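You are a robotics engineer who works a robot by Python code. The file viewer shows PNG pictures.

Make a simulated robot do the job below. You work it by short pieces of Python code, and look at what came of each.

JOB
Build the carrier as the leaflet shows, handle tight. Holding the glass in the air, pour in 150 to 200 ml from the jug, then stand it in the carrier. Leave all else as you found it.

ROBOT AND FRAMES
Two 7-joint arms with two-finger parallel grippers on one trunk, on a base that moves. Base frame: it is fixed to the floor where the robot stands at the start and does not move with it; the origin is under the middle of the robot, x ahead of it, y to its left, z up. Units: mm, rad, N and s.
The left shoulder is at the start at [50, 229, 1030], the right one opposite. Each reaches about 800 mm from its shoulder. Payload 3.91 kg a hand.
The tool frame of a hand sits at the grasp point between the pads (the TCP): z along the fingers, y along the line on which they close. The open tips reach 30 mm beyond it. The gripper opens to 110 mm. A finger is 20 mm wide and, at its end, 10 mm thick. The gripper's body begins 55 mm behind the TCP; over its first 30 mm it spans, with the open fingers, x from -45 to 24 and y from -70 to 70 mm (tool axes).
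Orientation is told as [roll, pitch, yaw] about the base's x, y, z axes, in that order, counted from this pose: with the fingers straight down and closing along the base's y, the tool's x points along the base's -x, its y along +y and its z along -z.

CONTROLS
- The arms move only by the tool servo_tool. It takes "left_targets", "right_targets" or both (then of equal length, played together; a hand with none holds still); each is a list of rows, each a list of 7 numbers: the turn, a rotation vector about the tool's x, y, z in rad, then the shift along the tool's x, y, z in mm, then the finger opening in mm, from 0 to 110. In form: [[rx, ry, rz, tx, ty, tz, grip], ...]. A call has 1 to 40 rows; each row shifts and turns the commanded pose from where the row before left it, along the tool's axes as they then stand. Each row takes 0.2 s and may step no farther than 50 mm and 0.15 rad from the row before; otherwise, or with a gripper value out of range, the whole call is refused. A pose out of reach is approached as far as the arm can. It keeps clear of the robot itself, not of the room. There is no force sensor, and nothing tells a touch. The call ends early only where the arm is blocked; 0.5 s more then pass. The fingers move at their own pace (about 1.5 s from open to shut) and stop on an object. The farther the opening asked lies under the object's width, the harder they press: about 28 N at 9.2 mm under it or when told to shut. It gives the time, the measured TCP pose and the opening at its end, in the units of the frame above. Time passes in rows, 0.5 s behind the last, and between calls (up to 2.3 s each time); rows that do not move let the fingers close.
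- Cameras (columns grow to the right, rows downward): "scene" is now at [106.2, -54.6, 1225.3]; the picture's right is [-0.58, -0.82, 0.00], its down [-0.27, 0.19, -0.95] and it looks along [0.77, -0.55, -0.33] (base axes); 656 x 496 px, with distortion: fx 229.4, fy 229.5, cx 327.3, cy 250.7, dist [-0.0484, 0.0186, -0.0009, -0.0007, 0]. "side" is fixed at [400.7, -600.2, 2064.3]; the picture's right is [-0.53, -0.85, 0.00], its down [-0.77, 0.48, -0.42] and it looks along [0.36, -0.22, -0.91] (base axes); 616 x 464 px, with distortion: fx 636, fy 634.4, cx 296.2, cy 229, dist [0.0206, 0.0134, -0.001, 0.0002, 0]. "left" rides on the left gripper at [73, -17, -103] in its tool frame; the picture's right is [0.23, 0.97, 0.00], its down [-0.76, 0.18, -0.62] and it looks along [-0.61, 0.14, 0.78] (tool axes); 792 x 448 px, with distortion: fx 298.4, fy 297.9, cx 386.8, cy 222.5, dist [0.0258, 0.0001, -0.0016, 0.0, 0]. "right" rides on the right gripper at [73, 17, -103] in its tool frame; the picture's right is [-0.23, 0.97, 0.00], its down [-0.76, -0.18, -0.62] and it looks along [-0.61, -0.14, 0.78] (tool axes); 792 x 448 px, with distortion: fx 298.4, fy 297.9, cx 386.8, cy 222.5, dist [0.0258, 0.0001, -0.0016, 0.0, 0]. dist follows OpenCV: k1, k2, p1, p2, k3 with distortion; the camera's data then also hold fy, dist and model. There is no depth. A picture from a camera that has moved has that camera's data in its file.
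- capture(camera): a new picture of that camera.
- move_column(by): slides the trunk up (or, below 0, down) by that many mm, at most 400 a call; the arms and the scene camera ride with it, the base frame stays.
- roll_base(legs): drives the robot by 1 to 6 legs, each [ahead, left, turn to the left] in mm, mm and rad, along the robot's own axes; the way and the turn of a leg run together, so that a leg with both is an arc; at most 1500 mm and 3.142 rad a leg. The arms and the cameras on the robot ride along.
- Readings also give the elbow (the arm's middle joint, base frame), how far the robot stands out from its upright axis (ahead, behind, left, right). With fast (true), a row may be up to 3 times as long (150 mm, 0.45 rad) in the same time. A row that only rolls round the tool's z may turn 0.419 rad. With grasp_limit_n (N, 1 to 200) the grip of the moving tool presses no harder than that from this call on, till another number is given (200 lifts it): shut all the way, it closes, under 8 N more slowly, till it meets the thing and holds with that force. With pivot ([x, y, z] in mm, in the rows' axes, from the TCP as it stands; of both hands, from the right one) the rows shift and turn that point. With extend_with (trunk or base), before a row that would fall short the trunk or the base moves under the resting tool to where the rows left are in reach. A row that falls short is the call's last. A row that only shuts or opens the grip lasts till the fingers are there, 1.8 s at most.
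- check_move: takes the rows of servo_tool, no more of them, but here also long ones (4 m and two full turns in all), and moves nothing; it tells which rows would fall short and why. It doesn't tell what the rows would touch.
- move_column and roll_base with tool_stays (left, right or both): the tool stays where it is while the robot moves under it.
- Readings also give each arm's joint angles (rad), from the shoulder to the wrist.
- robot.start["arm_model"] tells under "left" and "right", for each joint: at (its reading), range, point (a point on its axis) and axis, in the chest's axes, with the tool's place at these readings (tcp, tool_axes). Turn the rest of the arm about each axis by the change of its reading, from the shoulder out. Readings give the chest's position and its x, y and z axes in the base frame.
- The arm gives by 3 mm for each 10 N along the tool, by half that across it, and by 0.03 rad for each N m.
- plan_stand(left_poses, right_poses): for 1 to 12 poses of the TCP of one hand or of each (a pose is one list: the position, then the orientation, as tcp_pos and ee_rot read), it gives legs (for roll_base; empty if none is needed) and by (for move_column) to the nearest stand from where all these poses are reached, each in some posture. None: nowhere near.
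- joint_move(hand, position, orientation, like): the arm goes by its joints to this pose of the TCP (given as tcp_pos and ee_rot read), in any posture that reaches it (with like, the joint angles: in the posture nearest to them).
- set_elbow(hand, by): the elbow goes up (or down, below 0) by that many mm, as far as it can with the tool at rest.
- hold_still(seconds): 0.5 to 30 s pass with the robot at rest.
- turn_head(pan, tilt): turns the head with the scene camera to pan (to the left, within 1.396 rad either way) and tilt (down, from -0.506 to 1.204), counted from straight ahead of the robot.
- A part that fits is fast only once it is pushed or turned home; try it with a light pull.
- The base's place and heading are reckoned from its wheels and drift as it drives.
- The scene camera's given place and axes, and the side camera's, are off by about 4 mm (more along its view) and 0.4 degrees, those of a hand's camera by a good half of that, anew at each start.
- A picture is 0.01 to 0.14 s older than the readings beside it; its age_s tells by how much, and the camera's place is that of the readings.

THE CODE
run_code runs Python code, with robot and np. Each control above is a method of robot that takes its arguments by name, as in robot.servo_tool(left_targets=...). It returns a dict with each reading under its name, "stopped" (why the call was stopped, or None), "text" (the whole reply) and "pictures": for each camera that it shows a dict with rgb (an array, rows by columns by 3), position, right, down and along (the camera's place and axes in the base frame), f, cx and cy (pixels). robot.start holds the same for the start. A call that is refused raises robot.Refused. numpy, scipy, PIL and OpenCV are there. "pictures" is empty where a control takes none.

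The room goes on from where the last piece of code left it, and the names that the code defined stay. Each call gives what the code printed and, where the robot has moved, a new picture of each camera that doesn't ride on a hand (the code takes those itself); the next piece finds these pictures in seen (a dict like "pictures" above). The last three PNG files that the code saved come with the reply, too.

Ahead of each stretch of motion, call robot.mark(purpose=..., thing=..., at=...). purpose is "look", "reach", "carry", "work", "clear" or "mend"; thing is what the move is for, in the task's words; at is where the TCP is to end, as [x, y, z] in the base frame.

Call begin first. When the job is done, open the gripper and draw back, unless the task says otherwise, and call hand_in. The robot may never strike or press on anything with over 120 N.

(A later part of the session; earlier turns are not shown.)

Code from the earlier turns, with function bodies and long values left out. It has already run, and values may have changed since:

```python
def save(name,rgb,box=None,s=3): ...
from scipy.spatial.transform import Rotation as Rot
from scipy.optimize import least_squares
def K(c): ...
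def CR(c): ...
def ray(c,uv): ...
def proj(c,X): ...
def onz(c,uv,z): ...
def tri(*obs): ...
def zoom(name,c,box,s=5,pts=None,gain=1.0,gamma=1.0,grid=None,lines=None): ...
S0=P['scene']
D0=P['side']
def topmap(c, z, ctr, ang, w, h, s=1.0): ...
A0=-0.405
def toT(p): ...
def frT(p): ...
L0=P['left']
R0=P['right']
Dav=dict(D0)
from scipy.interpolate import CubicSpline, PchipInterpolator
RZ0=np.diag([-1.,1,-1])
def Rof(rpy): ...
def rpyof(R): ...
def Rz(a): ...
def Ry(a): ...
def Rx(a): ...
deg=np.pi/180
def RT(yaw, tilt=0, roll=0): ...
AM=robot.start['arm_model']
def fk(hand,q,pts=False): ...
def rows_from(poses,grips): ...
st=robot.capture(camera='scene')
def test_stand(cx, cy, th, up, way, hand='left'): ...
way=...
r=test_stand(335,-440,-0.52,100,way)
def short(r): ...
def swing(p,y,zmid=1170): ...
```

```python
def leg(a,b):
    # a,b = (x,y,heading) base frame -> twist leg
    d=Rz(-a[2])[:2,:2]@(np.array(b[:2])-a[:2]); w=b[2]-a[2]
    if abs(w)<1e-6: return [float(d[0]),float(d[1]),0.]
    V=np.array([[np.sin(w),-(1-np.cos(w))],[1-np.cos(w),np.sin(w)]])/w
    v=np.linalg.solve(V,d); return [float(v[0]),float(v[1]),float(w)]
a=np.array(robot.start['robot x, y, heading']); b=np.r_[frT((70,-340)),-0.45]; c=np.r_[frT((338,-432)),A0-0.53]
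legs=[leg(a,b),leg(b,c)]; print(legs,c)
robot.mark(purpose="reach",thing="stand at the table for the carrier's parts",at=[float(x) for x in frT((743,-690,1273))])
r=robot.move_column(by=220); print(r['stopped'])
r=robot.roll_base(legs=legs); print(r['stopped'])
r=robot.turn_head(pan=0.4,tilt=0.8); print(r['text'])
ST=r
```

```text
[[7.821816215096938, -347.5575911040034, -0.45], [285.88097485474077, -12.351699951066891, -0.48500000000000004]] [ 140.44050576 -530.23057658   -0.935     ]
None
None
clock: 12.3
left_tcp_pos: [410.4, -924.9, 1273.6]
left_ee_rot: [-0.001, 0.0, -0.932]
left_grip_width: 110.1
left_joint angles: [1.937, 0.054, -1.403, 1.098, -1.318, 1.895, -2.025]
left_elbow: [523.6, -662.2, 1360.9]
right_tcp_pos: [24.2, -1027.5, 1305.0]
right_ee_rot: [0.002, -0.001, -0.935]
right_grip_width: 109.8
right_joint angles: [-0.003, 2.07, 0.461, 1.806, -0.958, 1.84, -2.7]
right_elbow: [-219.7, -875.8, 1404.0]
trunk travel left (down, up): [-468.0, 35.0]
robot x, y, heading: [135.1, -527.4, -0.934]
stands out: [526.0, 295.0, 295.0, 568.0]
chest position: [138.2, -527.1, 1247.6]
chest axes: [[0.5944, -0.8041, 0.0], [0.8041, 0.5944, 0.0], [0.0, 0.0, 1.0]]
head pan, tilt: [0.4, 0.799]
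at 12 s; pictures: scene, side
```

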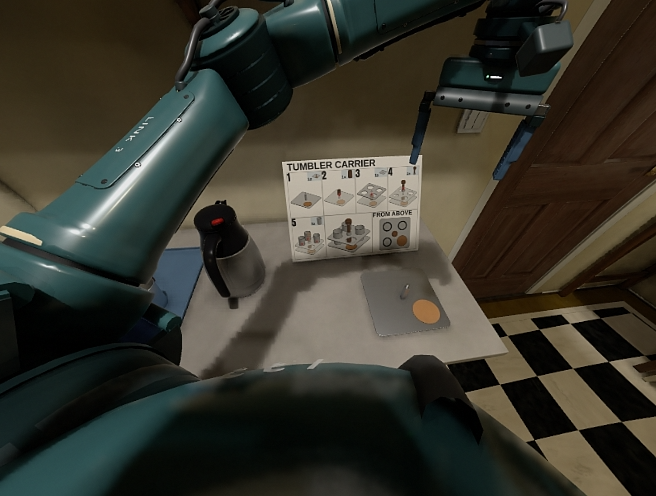

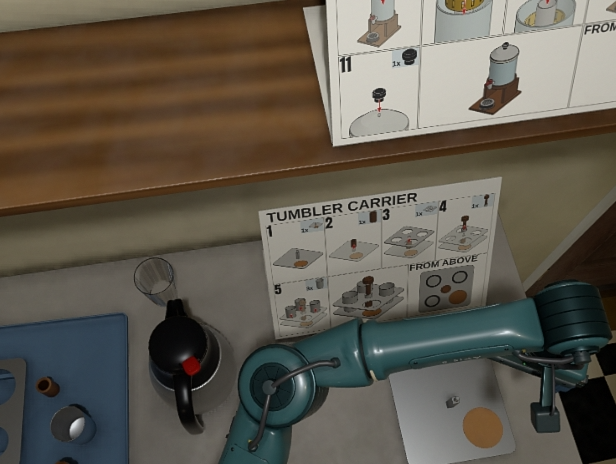

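```python
def cap(cam,n=3):
    ps=[robot.capture(camera=cam)['pictures'][cam] for i in range(n)]
    c=dict(ps[-1]); c['rgb']=np.mean([p['rgb'].astype(float) for p in ps],0); return c
S2=cap('scene'); L2=cap('left'); R2=cap('right')
zoom('a.png',L2,(0,0,792,448),2)
zoom('b.png',R2,(0,0,792,448),2)
zoom('c.png',S2,(180,150,470,345),5,gamma=0.7,grid=20)
```

```text
at 12 s; pictures: a.png, b.png, c.png
```

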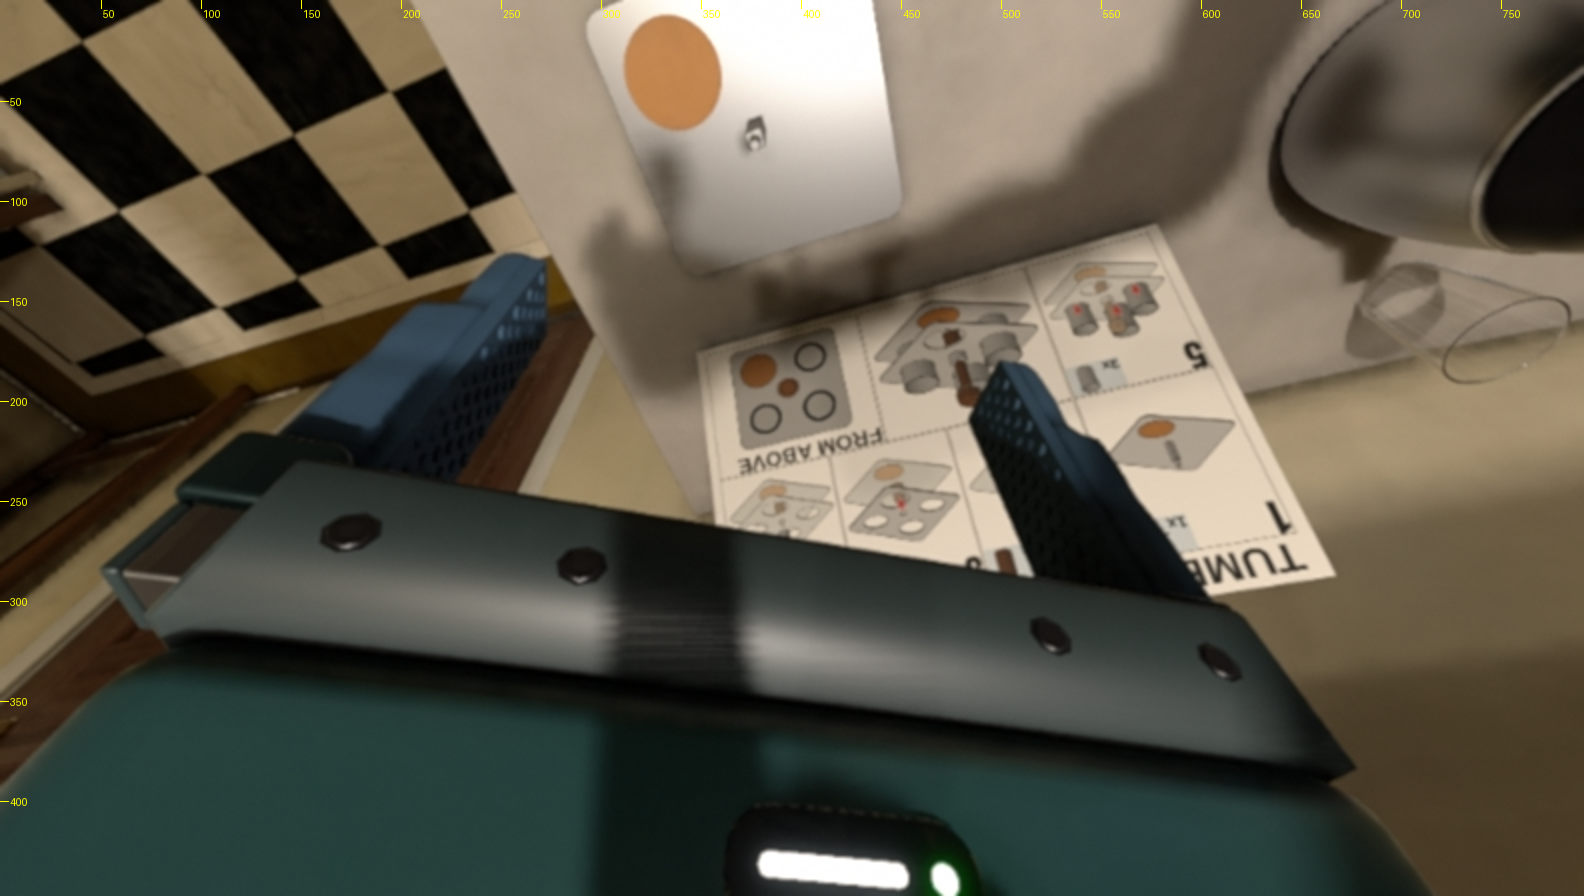

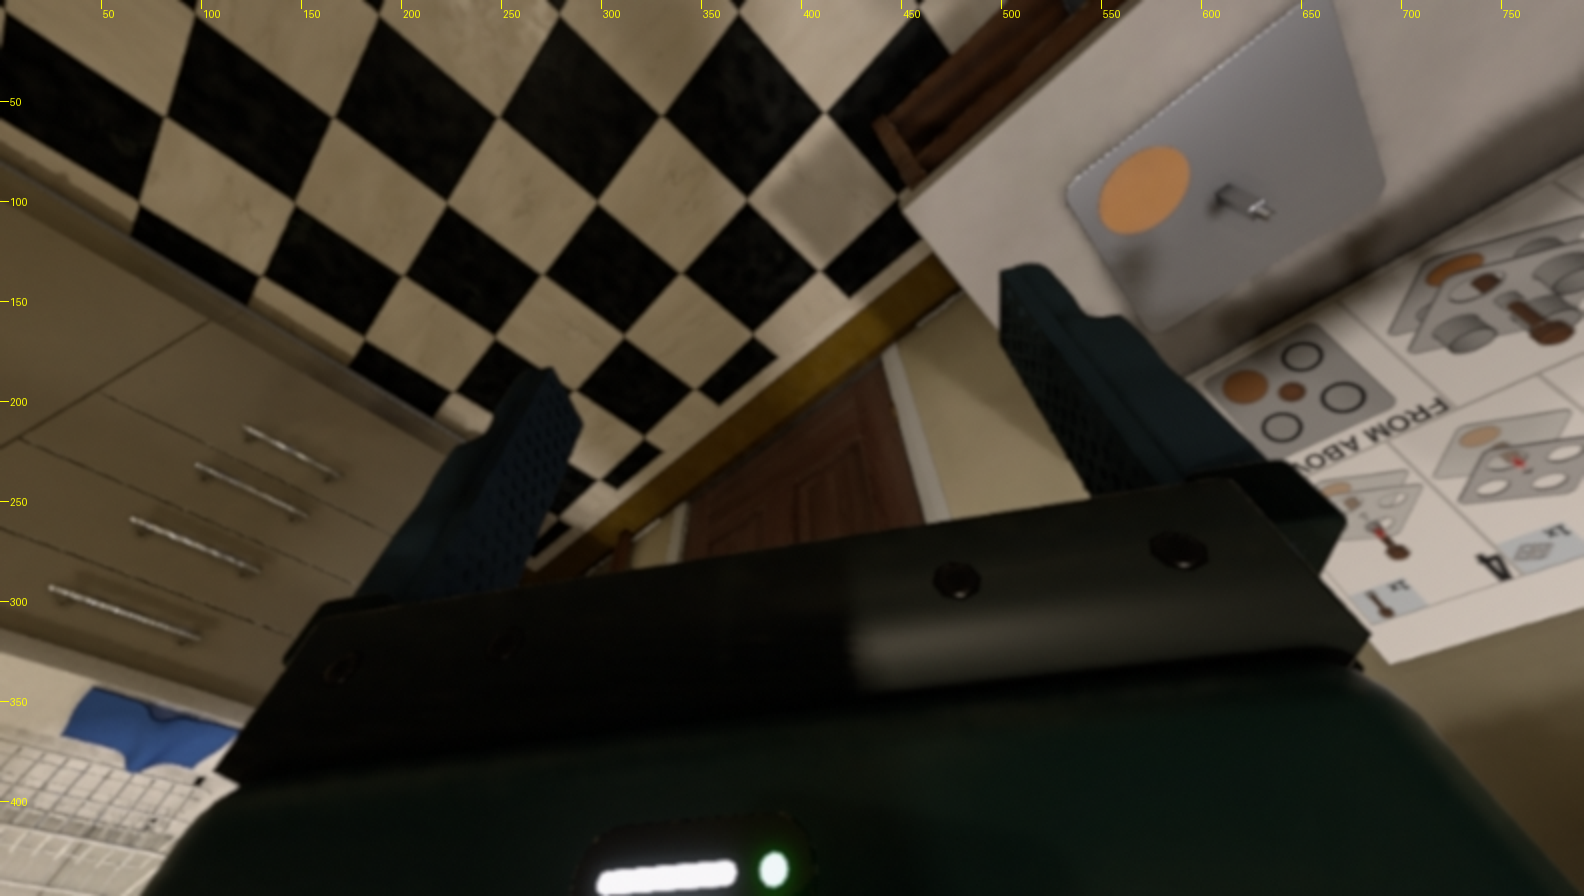

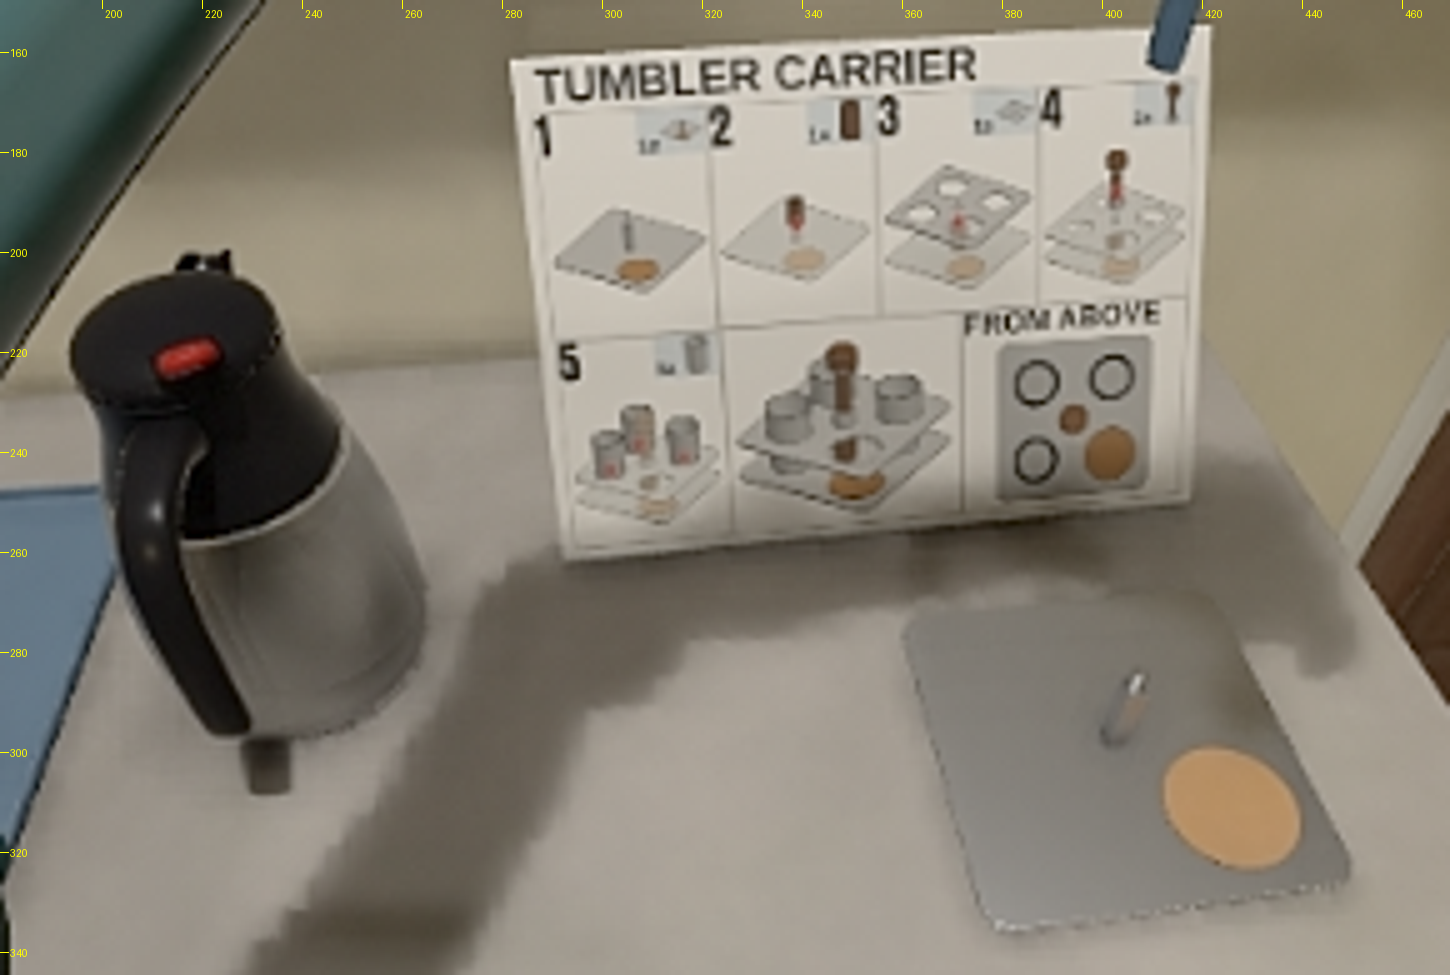

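```python
from scipy.ndimage import map_coordinates, gaussian_filter
def circ(c3,r,n=72,a0=0,a1=2*np.pi):
    a=np.linspace(a0,a1,n,endpoint=False); return np.array(c3,float)+r*np.c_[np.cos(a),np.sin(a),0*a]
def edges(c,X,Xo,w=5,chan=None,sign=0,thr=3,ridge=False):
    # X model points, Xo points slightly outside -> edge pixels along the normals
    img=np.asarray(c['rgb'],float); g=img.mean(2) if chan is None else img@np.array(chan,float)
    p=proj(c,X); t=np.gradient(p,axis=0); n=np.c_[t[:,1],-t[:,0]]; n/=np.linalg.norm(n,axis=1)[:,None]+1e-9
    n*=np.sign(np.sum(n*(proj(c,Xo)-p),1))[:,None]
    s=np.arange(-w,w+.01,.25); out=[];idx=[]
    for i,(pp,nn) in enumerate(zip(p,n)):
        q=pp+s[:,None]*nn
        if q[:,0].min()<1 or q[:,1].min()<1 or q[:,0].max()>g.shape[1]-2 or q[:,1].max()>g.shape[0]-2: continue
        tt=np.array([-nn[1],nn[0]])
        v=np.mean([map_coordinates(g,[q[:,1]+k*tt[1],q[:,0]+k*tt[0]],order=1) for k in(-.7,0,.7)],0)
        v=gaussian_filter(v,2,mode='nearest'); d=(v-np.median(v)) if ridge else np.gradient(v)*4
        d=np.abs(d) if sign==0 else d*sign
        k=np.argmax(d)
        if k<2 or k>len(s)-3 or d[k]<thr: continue
        o=.5*(d[k-1]-d[k+1])/(d[k-1]-2*d[k]+d[k+1]-1e-12)
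        out.append(pp+(s[k]+o*.25)*nn); idx.append(i)
    return np.array(out)
def fitcirc2(X):
    f=least_squares(lambda p:np.hypot(X[:,0]-p[0],X[:,1]-p[1])-p[2],[X[:,0].mean(),X[:,1].mean(),30],loss='soft_l1',f_scale=.3); return f.x,np.median(np.abs(f.fun))
def fitcirc3(obs,x0):
    def res(p): 
        return np.concatenate([np.hypot(*(onz(c,e,p[2])[:,:2]-p[:2]).T)-p[3] for c,e in obs])
    f=least_squares(res,x0,loss='soft_l1',f_scale=.3); return f.x,np.median(np.abs(f.fun))
ck=tri((S2,(426,311)),(L2,(336,36)),(R2,(572,94)));print(ck,toT(ck[0]))
obs=[]
for c in (S2,L2,R2,Dav):
    c0=ck[0] if c is not Dav else np.array([356.7,-973,857])
    e=edges(c,circ(c0,36),circ(c0,38),w=6,chan=(1,0,-1),sign=-1); obs.append((c,e))
    for z in (855,858): 
        f=fitcirc2(onz(c,e,z)); print(z,toT(f[0]).round(1),round(f[1],2),len(e))
print(fitcirc3(obs[:3],np.r_[ck[0],36]))
zoom('a.png',L2,(345,40,405,100),14,gamma=1.5)
zoom('b.png',R2,(590,70,660,130),14)
```

```text
(array([ 351.7, -972.4,  858.3]), [array([0.7, 0.8]), array([1., 1.]), array([0.5, 0.2])]) [ 706.39215567 -755.15877298  858.3       ]
855 [ 711.6 -755.6   35.8] 0.1 72
858 [ 710.1 -754.    35.6] 0.1 72
855 [ 706.5 -757.    35.5] 0.16 67
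858 [ 706.3 -756.5   35.3] 0.16 67
855 [ 709.1 -756.9   36. ] 0.1 72
858 [ 707.3 -757.6   35.8] 0.1 72
855 [ 711.7 -754.    35.8] 0.07 72
858 [ 711.5 -753.1   35.7] 0.07 72
(array([ 353.37114064, -974.86885567,  855.35931493,   35.90235366]), np.float64(0.9271497243848543))
at 12 s; pictures: a.png, b.png
```

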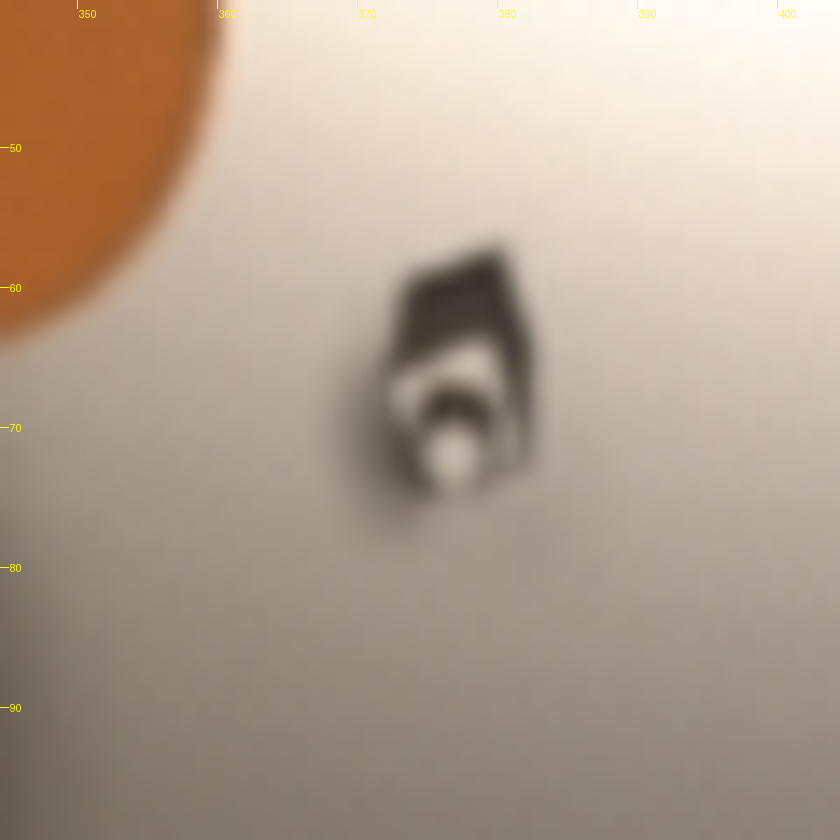

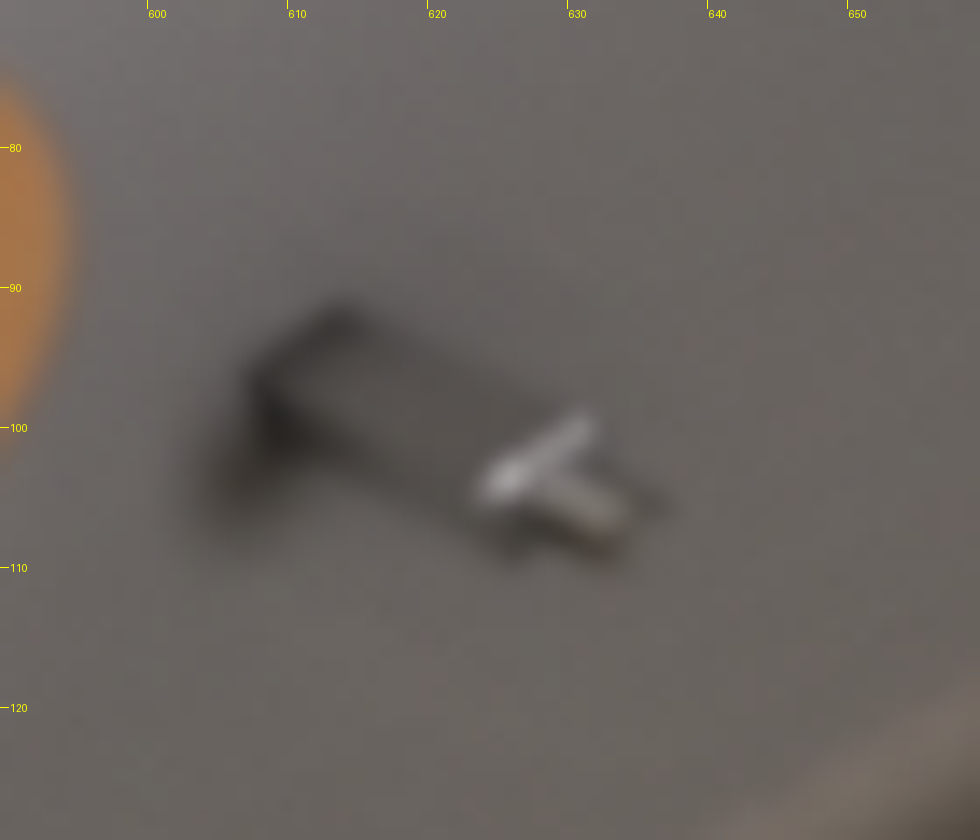

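```python
def pose(v): return frT(np.array(v[:3],float)), RT(*v[3:6])
def meas(r,h): return np.array(r[h+'_tcp_pos'],float),Rof(r[h+'_ee_rot'])
CMD={};GR={'left':110.,'right':110.}
CP={}
for h in('left','right'):
    p,R=meas(ST,h); CMD[h]=np.r_[toT(p),(-0.934-A0)/deg,0,0]; CP[h]=pose(CMD[h])
def plan(h,wps,v=44.,w=0.13,ramp=2.5,endramp=None,N=None):
    W=np.array([np.r_[CMD[h],GR[h]]]+[np.array(x,float) for x in wps])
    def cost(a,b):
        Ra,Rb=RT(*a[3:6]),RT(*b[3:6])
        return max(np.linalg.norm(a[:3]-b[:3])/v,Rot.from_matrix(Ra.T@Rb).magnitude()/w,1e-6)
    def cost0(a,b): return max(np.linalg.norm(a[:3]-b[:3])/v,np.abs(a[3:6]-b[3:6]).max()*deg/w,1e-3)
    u=np.r_[0,np.cumsum([cost0(a,b) for a,b in zip(W[:-1],W[1:])])]
    f=PchipInterpolator(u,W,axis=0) if len(W)>2 else (lambda x:W[0]+np.outer(np.asarray(x)/u[-1],W[1]-W[0]))
    uu=np.linspace(0,u[-1],300); Q=f(uu)
    s=np.r_[0,np.cumsum([cost(a,b) for a,b in zip(Q[:-1],Q[1:])])]; L=s[-1]
    er=ramp if endramp is None else endramp
    n=max(1,int(np.ceil(L)))
    while True:
        k=np.arange(n)+.5; sp=np.minimum(1,np.minimum(k/ramp,(n-k)/er))
        if sp.sum()>=L and (N is None or n>=N): break
        n+=1
    ss=np.cumsum(sp)/sp.sum()*L
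    out=f(np.interp(ss,s,uu)); out[-1]=W[-1]; return out
def mkrows(h,Q):
    return rows_from([CP[h]]+[pose(q) for q in Q],[float(np.clip(q[6],0,110)) for q in Q])
def report(r,hs=('left','right')):
    for h in hs:
        p,R=meas(r,h); pc,Rc=CP[h]
        print(h,'T',toT(p).round(1),'err',toT(p-pc).round(1),'rot err',(toT(Rot.from_matrix(R@Rc.T).as_rotvec())/deg).round(2),'grip',r[h+'_grip_width'],'q',r[h+'_joint angles'],'elbow',toT(r[h+'_elbow']).round())
    print('t',r['clock'],'stopped',r['stopped'],'chest',r['chest position'])
def run(Qs,check=True,quiet=False,**kw):
    global ST
    n=max(len(q) for q in Qs.values())
    Qs={h:np.vstack([q]+[q[-1:]]*(n-len(q))) for h,q in Qs.items()}
    for i in range(0,n,40):
        args={h+'_targets':mkrows(h,q[i:i+40]) for h,q in Qs.items()}
        if check:
            t=robot.check_move(**args)['text']
            if 'every row is in reach' not in t: print('NOT RUN',i,t); return None
        r=robot.servo_tool(**args,**kw); ST=r
        for h,q in Qs.items():
            e=q[i:i+40][-1]; CMD[h]=e[:6].copy(); GR[h]=e[6]; CP[h]=pose(e)
        if r['stopped']: print(r['text']); break
    if not quiet: report(r,list(Qs))
    return r
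def go(h,wps,v=44.,w=0.13,ramp=2.5,endramp=None,**kw): return run({h:plan(h,wps,v,w,ramp,endramp)},**kw)
def grip(h,g,**kw): return run({h:np.array([np.r_[CMD[h],g]])},check=False,**kw)
def chk(h,wps,**k):
    Q=plan(h,wps,**k); Q=Q if len(Q)<=40 else Q[np.linspace(0,len(Q)-1,40).round().astype(int)]
    return len(Q),robot.check_move(**{h+'_targets':mkrows(h,Q)})['text']
def mark(p,t,at): robot.mark(purpose=p,thing=t,at=[float(x) for x in frT(np.array(at[:3],float))])
print(CMD)
wp=[(760,-480,1225,5,0,0,100),(790,-260,1185,45,0,0,85),(850,-70,1130,78,0,0,70),(890,10,1030,88,0,0,60)]
print(chk('left',wp+[(897,14,905,90,0,0,60)]))
mark('reach','spacer',(897,14,905))
r=go('left',wp)
L3=cap('left'); zoom('a.png',L3,(0,0,792,448),2)
```

```text
{'left': array([ 741.62757526, -688.37250788, 1273.6       ,  -30.30946736,
          0.        ,    0.        ]), 'right': array([ 427.09655429, -934.84245909, 1305.        ,  -30.30946736,
          0.        ,    0.        ])}
(24, 'every row is in reach')
left T [ 887.2    9.4 1029.2] err [-2.8 -0.6 -0.8] rot err [-0.17  0.18  0.24] grip 59.5 q [1.634, 1.854, -1.717, 1.482, -1.578, 1.487, -1.442] elbow [ 589.   40. 1245.]
t 17.0 stopped None chest [138.2, -526.7, 1252.2]
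at 17 s; pictures: scene, side, a.png
```

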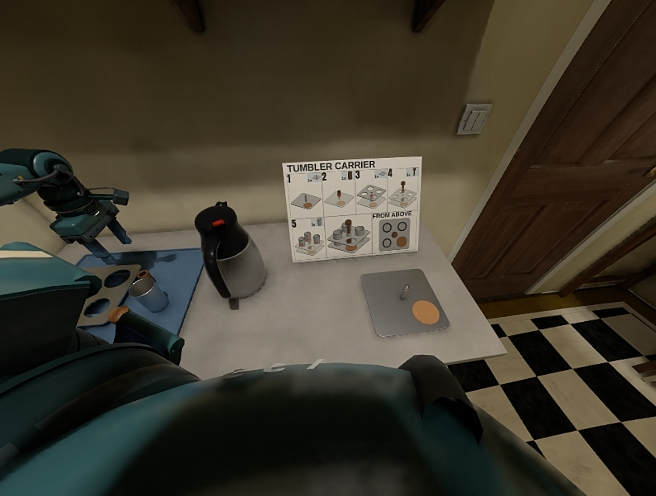

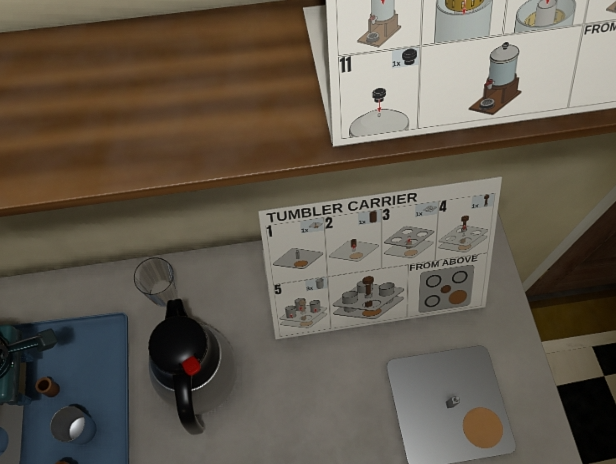

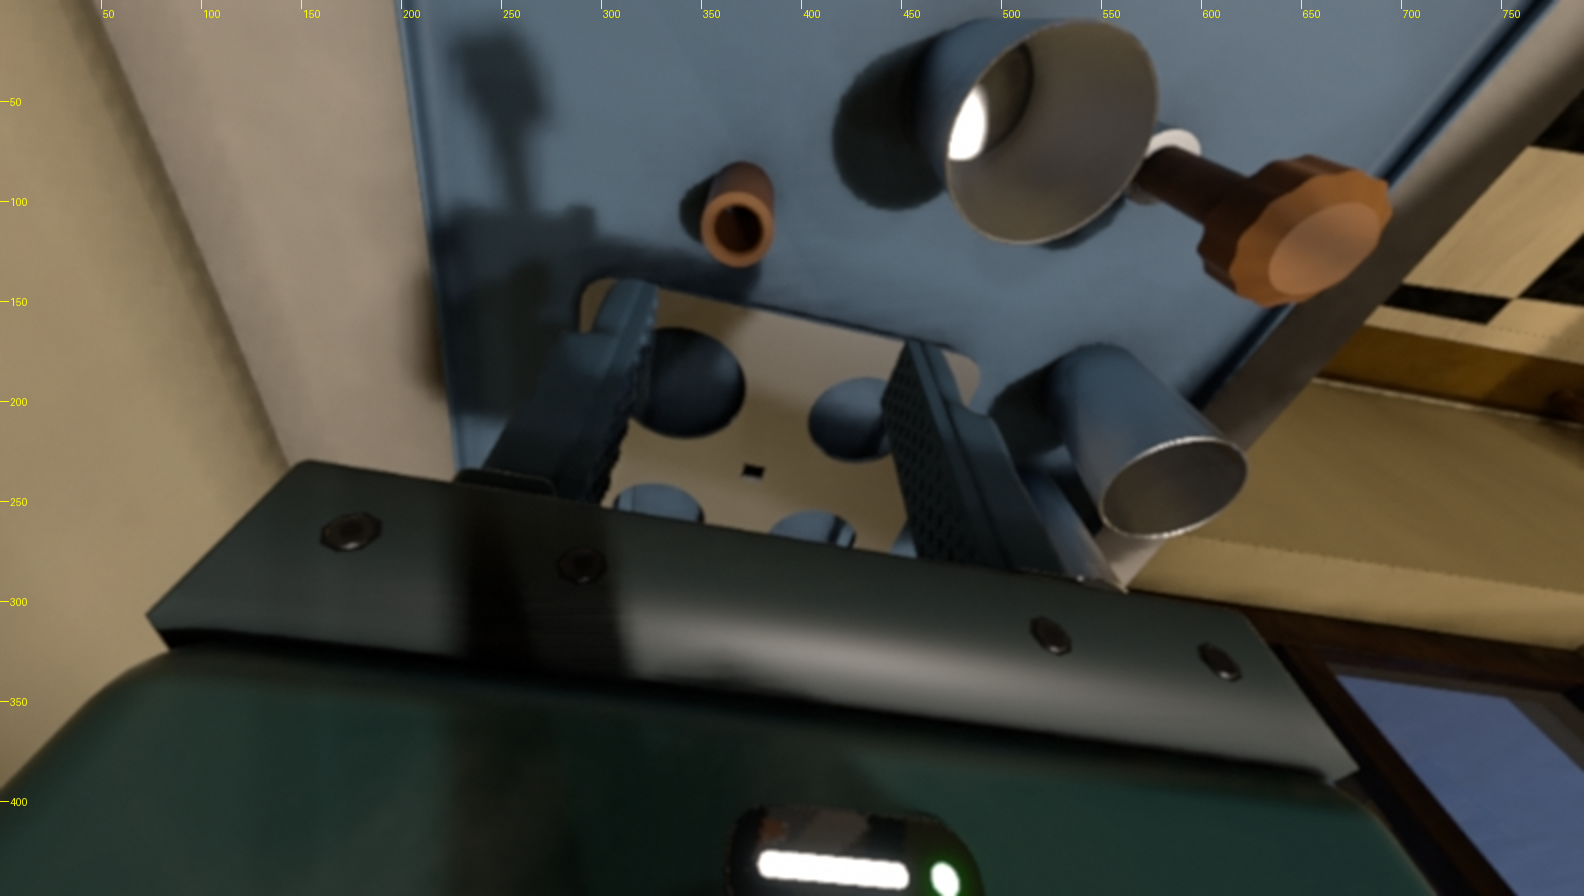

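```python
def camtool(c,r,h):
    p,R=meas(r,h); return (R.T@(c['position']-p)).round(2),(CR(c)@R).round(4)
print(camtool(L3,ST,'left')); print(camtool(L0,robot.start,'left')); print(camtool(R0,robot.start,'right'))
S3=cap('scene')
print(toT(tri((L3,(368.5,114)),(D0,(43.5,384.5)))[0]),toT(tri((L3,(368.5,114)),(S3,(144,273)))[0]))
for z in (903,907,911):
    c0=onz(L3,(368.3,114),z)
    e=edges(L3,circ(c0,14),circ(c0,16),w=3.5,chan=(1,0,-1),sign=-1); f=fitcirc2(onz(L3,e,z))
    e2=edges(L3,circ(c0,9.5),circ(c0,16),w=3,chan=(1,0,0),sign=1); f2=fitcirc2(onz(L3,e2,z))
    print(z,toT(f[0]).round(2),round(f[1],2),toT(f2[0]).round(2),round(f2[1],2))
zoom('a.png',L3,(330,65,410,145),10,pts=np.vstack([e,e2]),gamma=.8)
zoom('b.png',L3,(280,130,500,290),6,gamma=.7)
zoom('c.png',L3,(440,0,710,170),5,gamma=.7)
```

```text
(array([  72.5 ,  -16.87, -102.43]), array([[ 0.2272,  0.9739,  0.0016],
       [-0.7612,  0.1786, -0.6235],
       [-0.6075,  0.1404,  0.7818]]))
(array([  72.52,  -16.73, -101.64]), array([[ 0.2279,  0.9737,  0.0024],
       [-0.7602,  0.1795, -0.6244],
       [-0.6084,  0.1405,  0.7811]]))
(array([  72.45,   17.18, -101.59]), array([[-2.263e-01,  9.740e-01, -4.000e-04],
       [-7.631e-01, -1.776e-01, -6.214e-01],
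       [-6.053e-01, -1.403e-01,  7.835e-01]]))
[899.97244689  17.08844187 904.6       ] [901.43056354  11.40303109 905.6       ]
903 [900.14  15.13  13.95] 0.08 [899.88  14.73   9.07] 0.12
907 [900.17  13.76  13.7 ] 0.08 [899.92  13.36   8.92] 0.11
911 [900.21  12.39  13.46] 0.08 [899.96  11.99   8.76] 0.11
at 17 s; pictures: a.png, b.png, c.png
```

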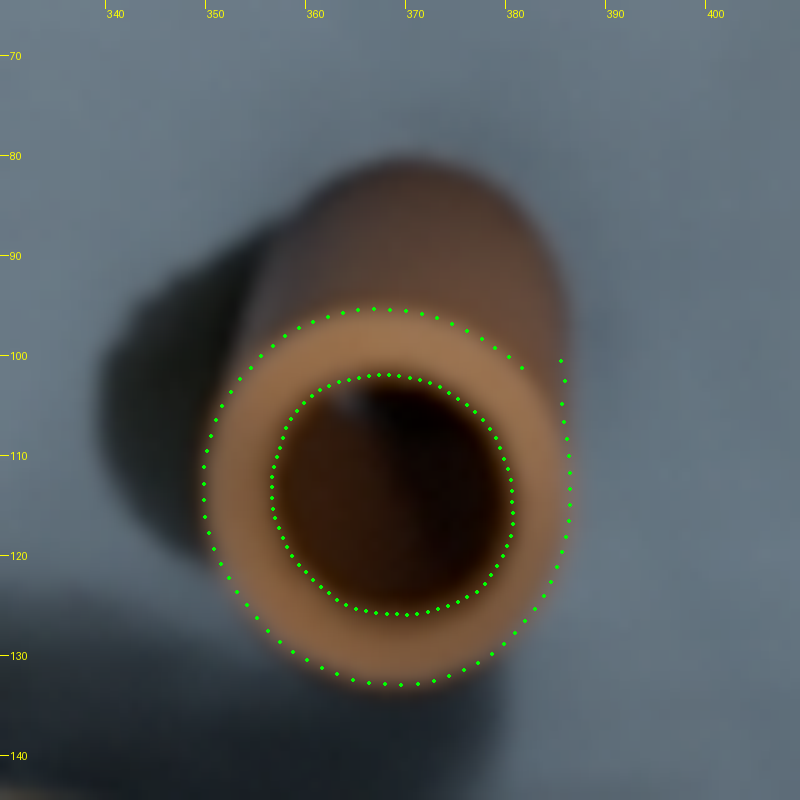

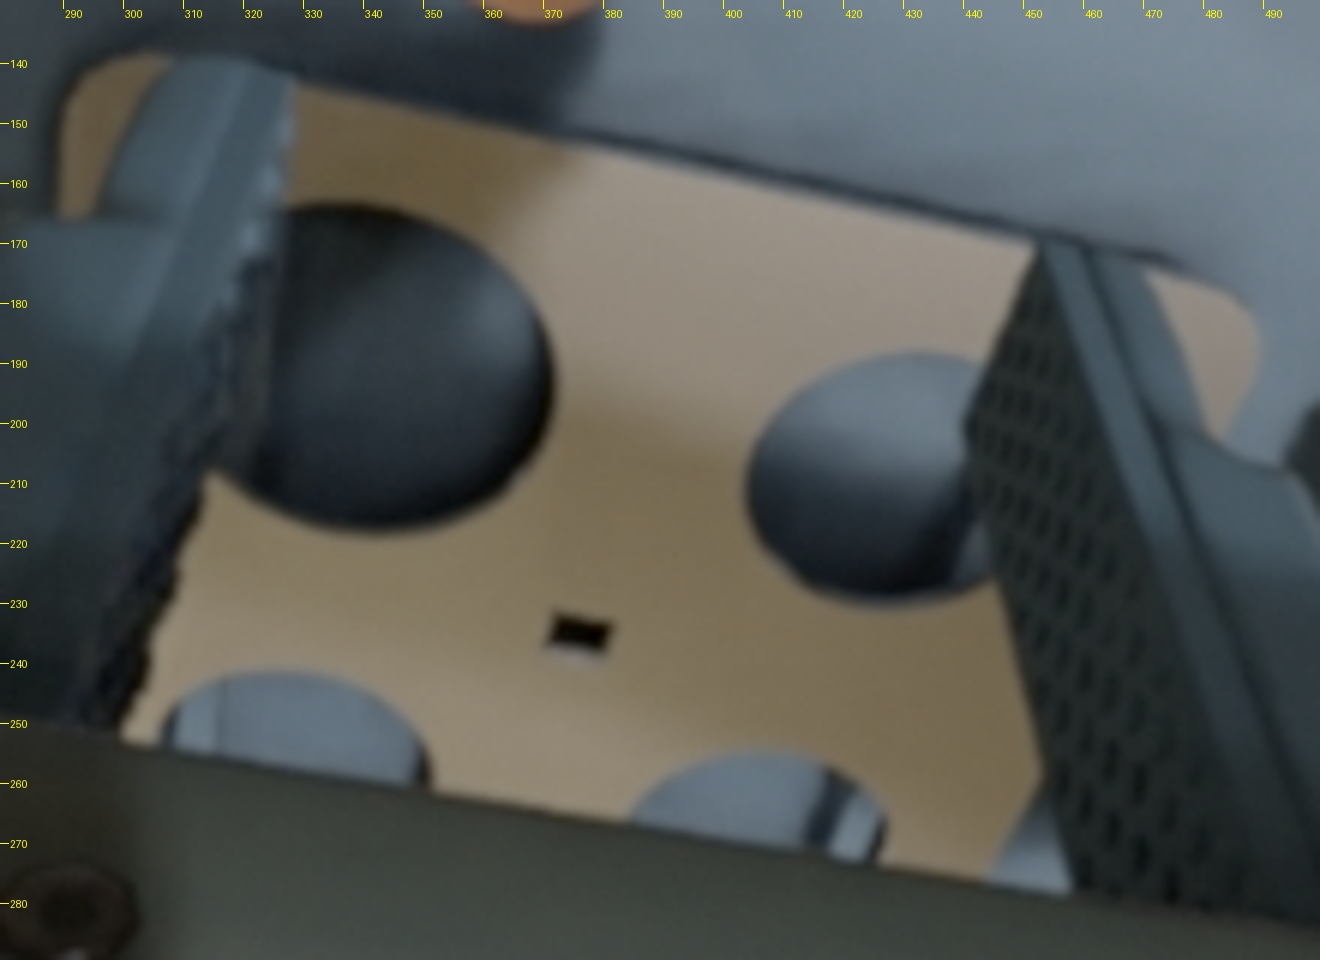

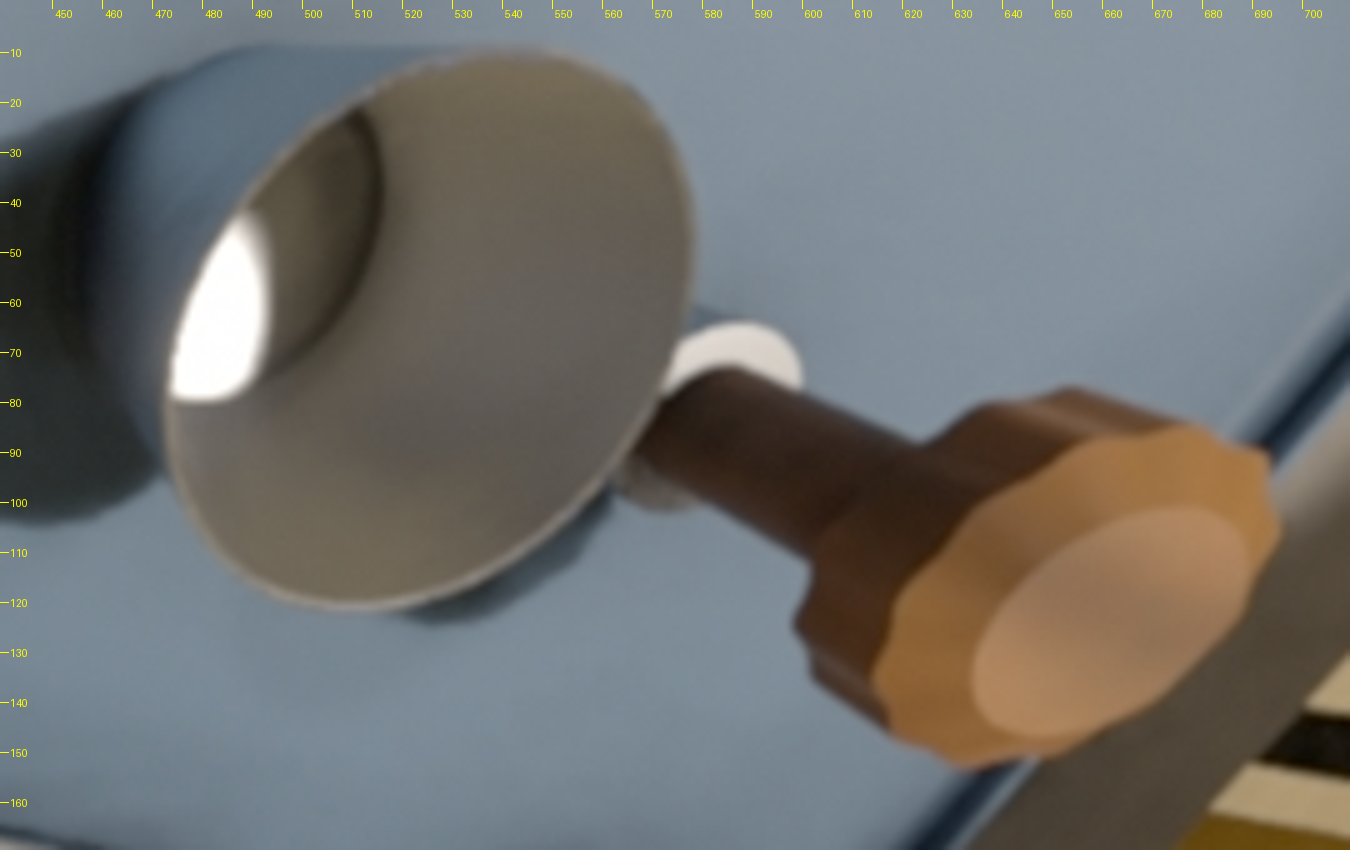

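```python
def sync(h,r=None,gain=1.0):
    p,R=meas(r or ST,h); pc,Rc=CP[h]
    CP[h]=(pc+gain*(p-pc), Rot.from_rotvec(gain*Rot.from_matrix(R@Rc.T).as_rotvec()).as_matrix()@Rc)
LOG={'L0':(L0,robot.start),'L3':(L3,ST)}
sync('left')
r=go('left',[(899,14,960,90,0,0,52),(900,14.5,906,90,0,0,48)],v=35,endramp=3)
L4=cap('left'); LOG['L4']=(L4,ST); print(camtool(L4,ST,'left')[0]); zoom('a.png',L4,(0,0,792,448),2,gamma=.8)
```

```text
left T [902.2  14.6 906. ] err [2.2 0.1 0. ] rot err [0.4  0.   0.01] grip 48.5 q [1.463, 1.667, -2.025, 1.279, -1.388, 1.04, -1.48] elbow [ 641.   18. 1246.]
t 18.9 stopped None chest [138.2, -526.7, 1252.2]
[  71.68  -15.13 -102.1 ]
at 19 s; pictures: scene, side, a.png
```

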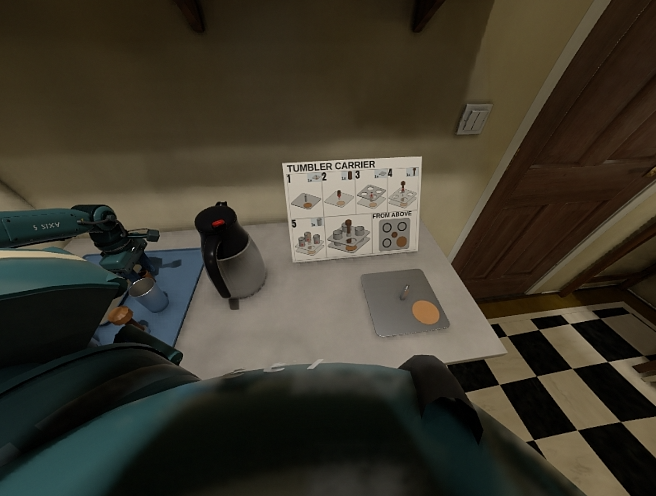

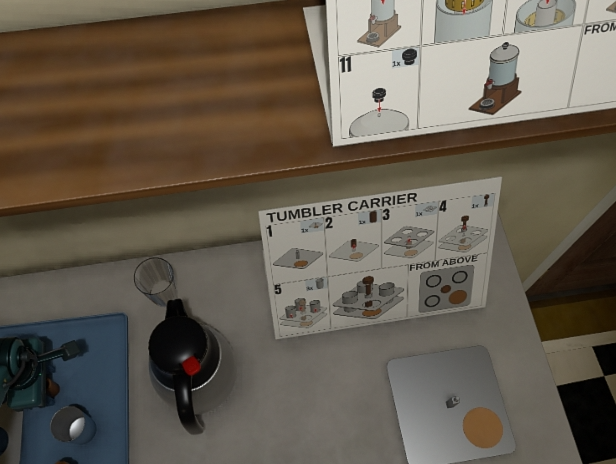

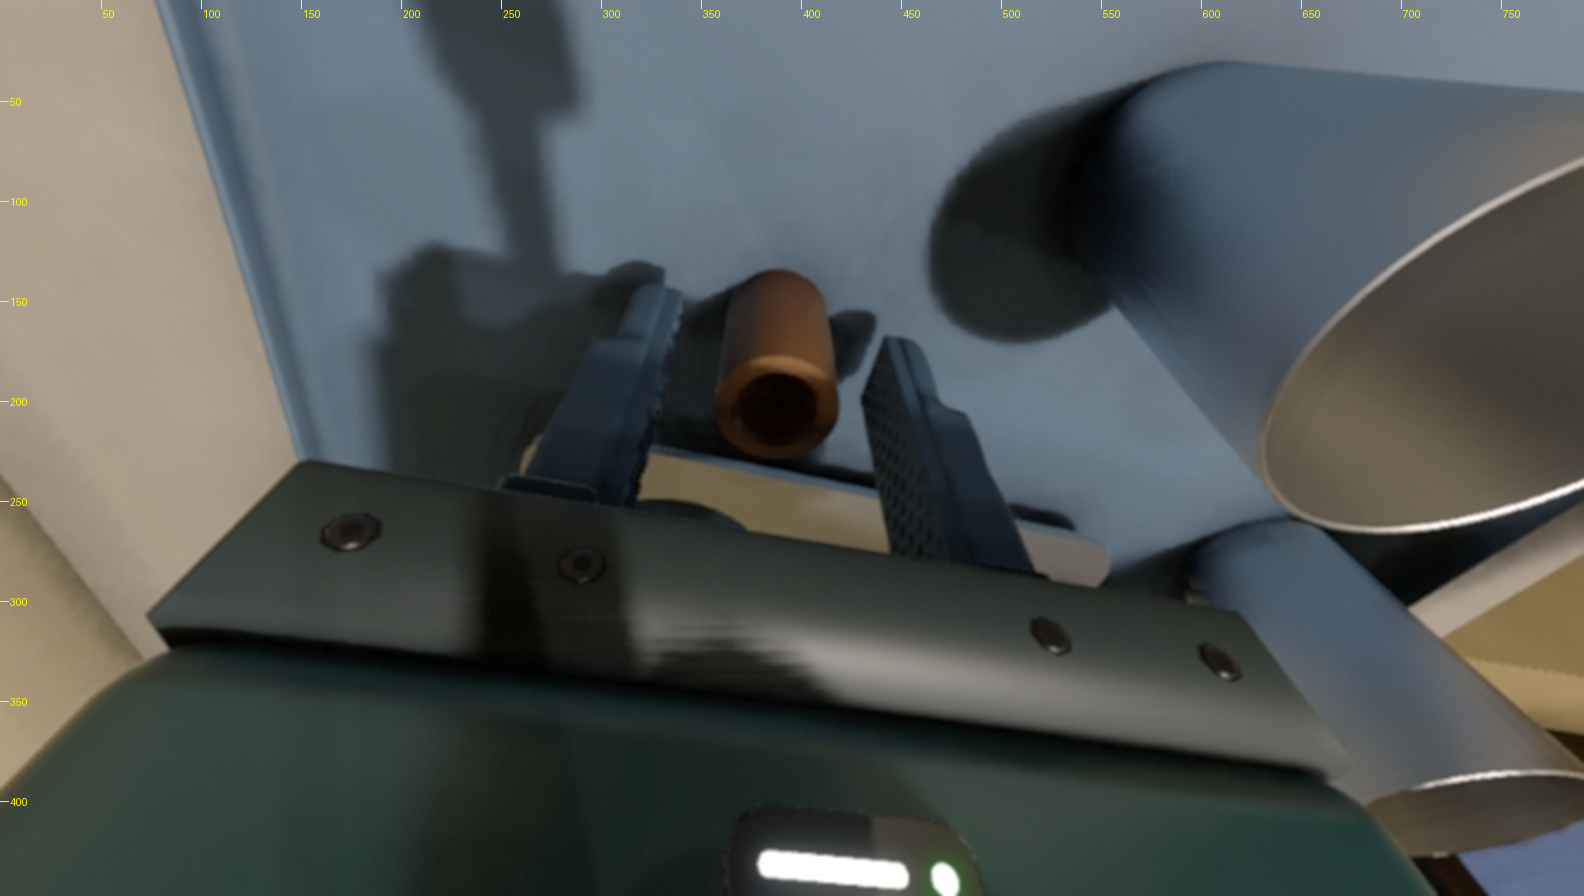

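```python
for i in range(3):
    c=robot.capture(camera='left'); print(c['pictures']['left']['position'],c['pictures']['left']['along'],c['taken'])
print(L4['position'])
def fkw(r,h):
    T,R=fk(h,r[h+'_joint angles']); C=np.array(r['chest axes']).T
    return C@T+r['chest position'],C@R
for k,(c,r) in list(LOG.items())+[('L2',(L2,None))]:
    if r is None: continue
    p,R=fkw(r,'left'); print(k,'fk',toT(p).round(1),'read',toT(r['left_tcp_pos']).round(1),'cam in fk tool',(R.T@(c['position']-p)).round(1))
c0=onz(L4,(388,203),905)
eo4=edges(L4,circ(c0,13.8),circ(c0,16),w=4,chan=(1,0,-1),sign=-1); ei4=edges(L4,circ(c0,9),circ(c0,16),w=4,chan=(1,0,0),sign=1)
print(toT(fitcirc3([(L3,e),(L4,eo4)],np.r_[c0,14])[0]),toT(fitcirc3([(L3,e2),(L4,ei4)],np.r_[c0,9])[0]))
for z in (900,903,906): print(z,toT(fitcirc2(onz(L4,eo4,z))[0]).round(1),toT(fitcirc2(onz(L4,ei4,z))[0]).round(1))
zoom('a.png',L4,(300,120,480,250),7,pts=np.vstack([eo4,ei4]),gamma=.7)
```

```text
[ 820.4 -414.6 1007.6] [ 0.1109  0.6171 -0.7791] 
[ 820.4 -414.6 1007.6] [ 0.1109  0.6171 -0.7791] 
[ 820.4 -414.6 1007.6] [ 0.1109  0.6171 -0.7791] 
[ 820.4 -414.6 1007.6]
L0 fk [ 448.5  171.8 1052.3] read [ 449.5  171.9 1052.8] cam in fk tool [  71.5  -17.  -102.2]
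L3 fk [ 885.9   10.5 1028.8] read [ 887.2    9.4 1029.2] cam in fk tool [  73.5  -18.1 -102.9]
L4 fk [900.1  15.3 905.9] read [902.2  14.6 906. ] cam in fk tool [  72.5  -17.2 -102.2]
[900.04277582  15.67740475 901.35663957  13.88202538] [899.87273176  15.0322964  902.019598     9.16852931]
900 [899.7  16.6  13.9] [899.4  16.7   9.7]
903 [900.2  14.5  13.5] [900.   14.6   9.4]
906 [900.7  12.5  13.1] [900.5  12.6   9.1]
at 19 s; pictures: a.png
```

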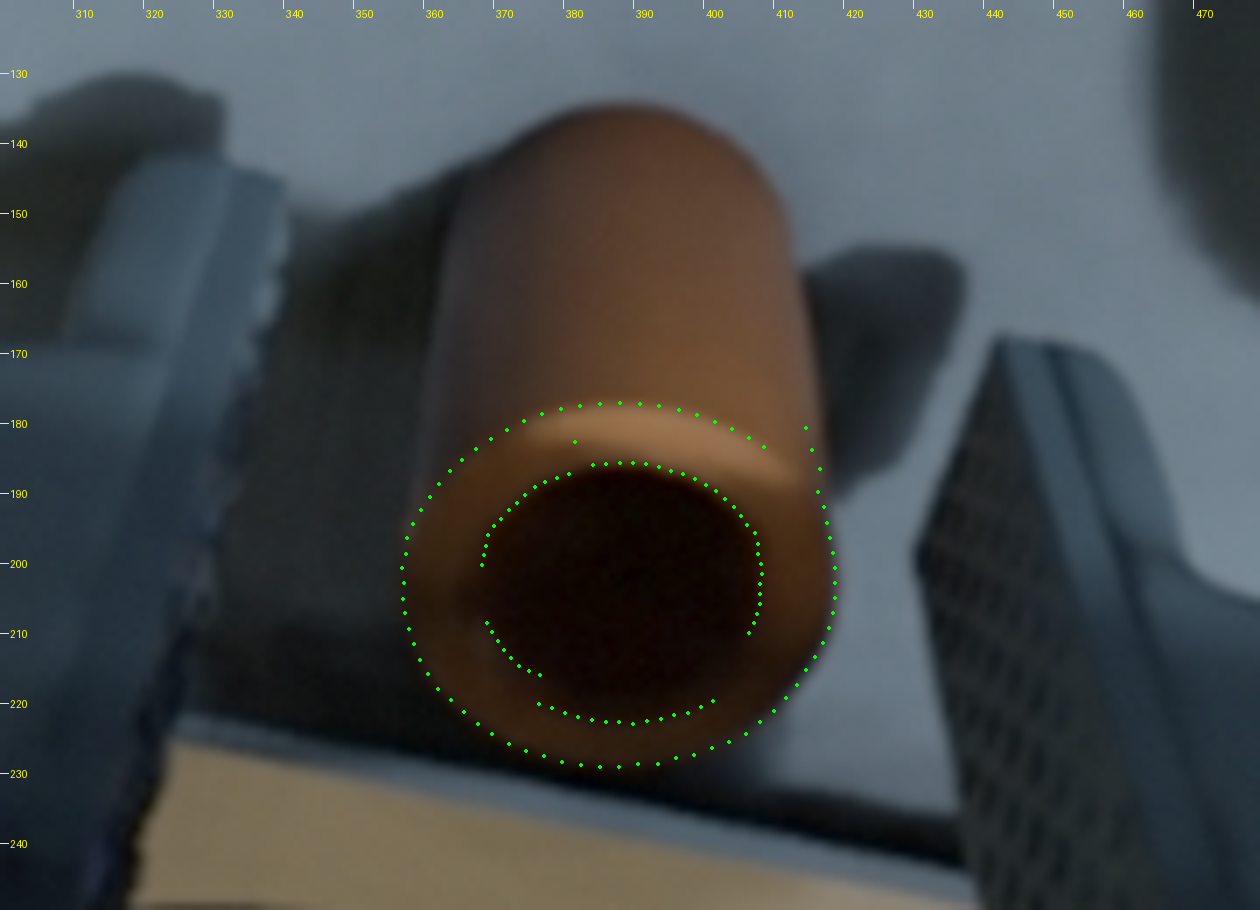

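```python
CT={'left':(np.array([72.5,-17.0,-102.2]),None),'right':(np.array([72.5,17.0,-102.2]),None)}
def avgR(Rs): return Rot.from_matrix(np.array(Rs)).mean().as_matrix()
Rl=avgR([CR(c)@meas(r,'left')[1] for c,r in [(L0,robot.start),LOG['L3'],(L4,ST)]]); print(Rl.round(4))
M=np.diag([1,-1,1.]); Rr=np.diag([-1,1,1.])@Rl@M
CT={'left':(CT['left'][0],Rl),'right':(CT['right'][0],Rr)}
def tcp_from(c,h='left'):
    t,Rc=CT[h]; R=CR(c).T@Rc; return c['position']-R@t,R
def toolcam(c,h='left'):
    d=dict(c); t,Rc=CT[h]; d['position']=t; d['right'],d['down'],d['along']=Rc; return d
tc=toolcam(L4)
print(proj(tc,[(10,24.25,30),(-10,24.25,30),(10,-24.25,30),(-10,-24.25,30)]).round(1))
tc0=toolcam(L2); print(proj(tc0,[(10,55,30),(-10,55,30),(10,-55,30),(-10,-55,30)]).round(1))
print(toT(tcp_from(L4)[0]),toT(tcp_from(L3)[0]))
r=grip('left',0)
L5=cap('left'); LOG['L5']=(L5,ST); print(toT(tcp_from(L5)[0]))
zoom('a.png',L5,(300,120,480,250),7,gamma=.7)
zoom('b.png',L2,(230,110,540,230),5,gamma=.7)
```

```text
[[ 0.2272  0.9739  0.0012]
 [-0.7615  0.1784 -0.6232]
 [-0.6071  0.1407  0.7821]]
[[439.9 166.8]
 [427.3 199.6]
 [341.8 145.6]
 [336.5 181.7]]
[[497.8 179.1]
 [481.1 210.2]
 [274.  130.7]
 [274.3 169.2]]
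[900.31359575  15.1827497  905.76217833] [ 887.06695165    9.4677877  1029.46263575]
left T [902.7  14.2 906.4] err [ 2.7 -0.3  0.4] rot err [ 0.23 -0.46 -0.05] grip 26.4 q [1.463, 1.672, -2.021, 1.286, -1.391, 1.033, -1.477] elbow [ 639.   17. 1246.]
t 19.7 stopped None chest [138.2, -526.7, 1252.2]
[900.18665402  14.6913323  906.33276003]
at 20 s; pictures: scene, side, a.png, b.png
```

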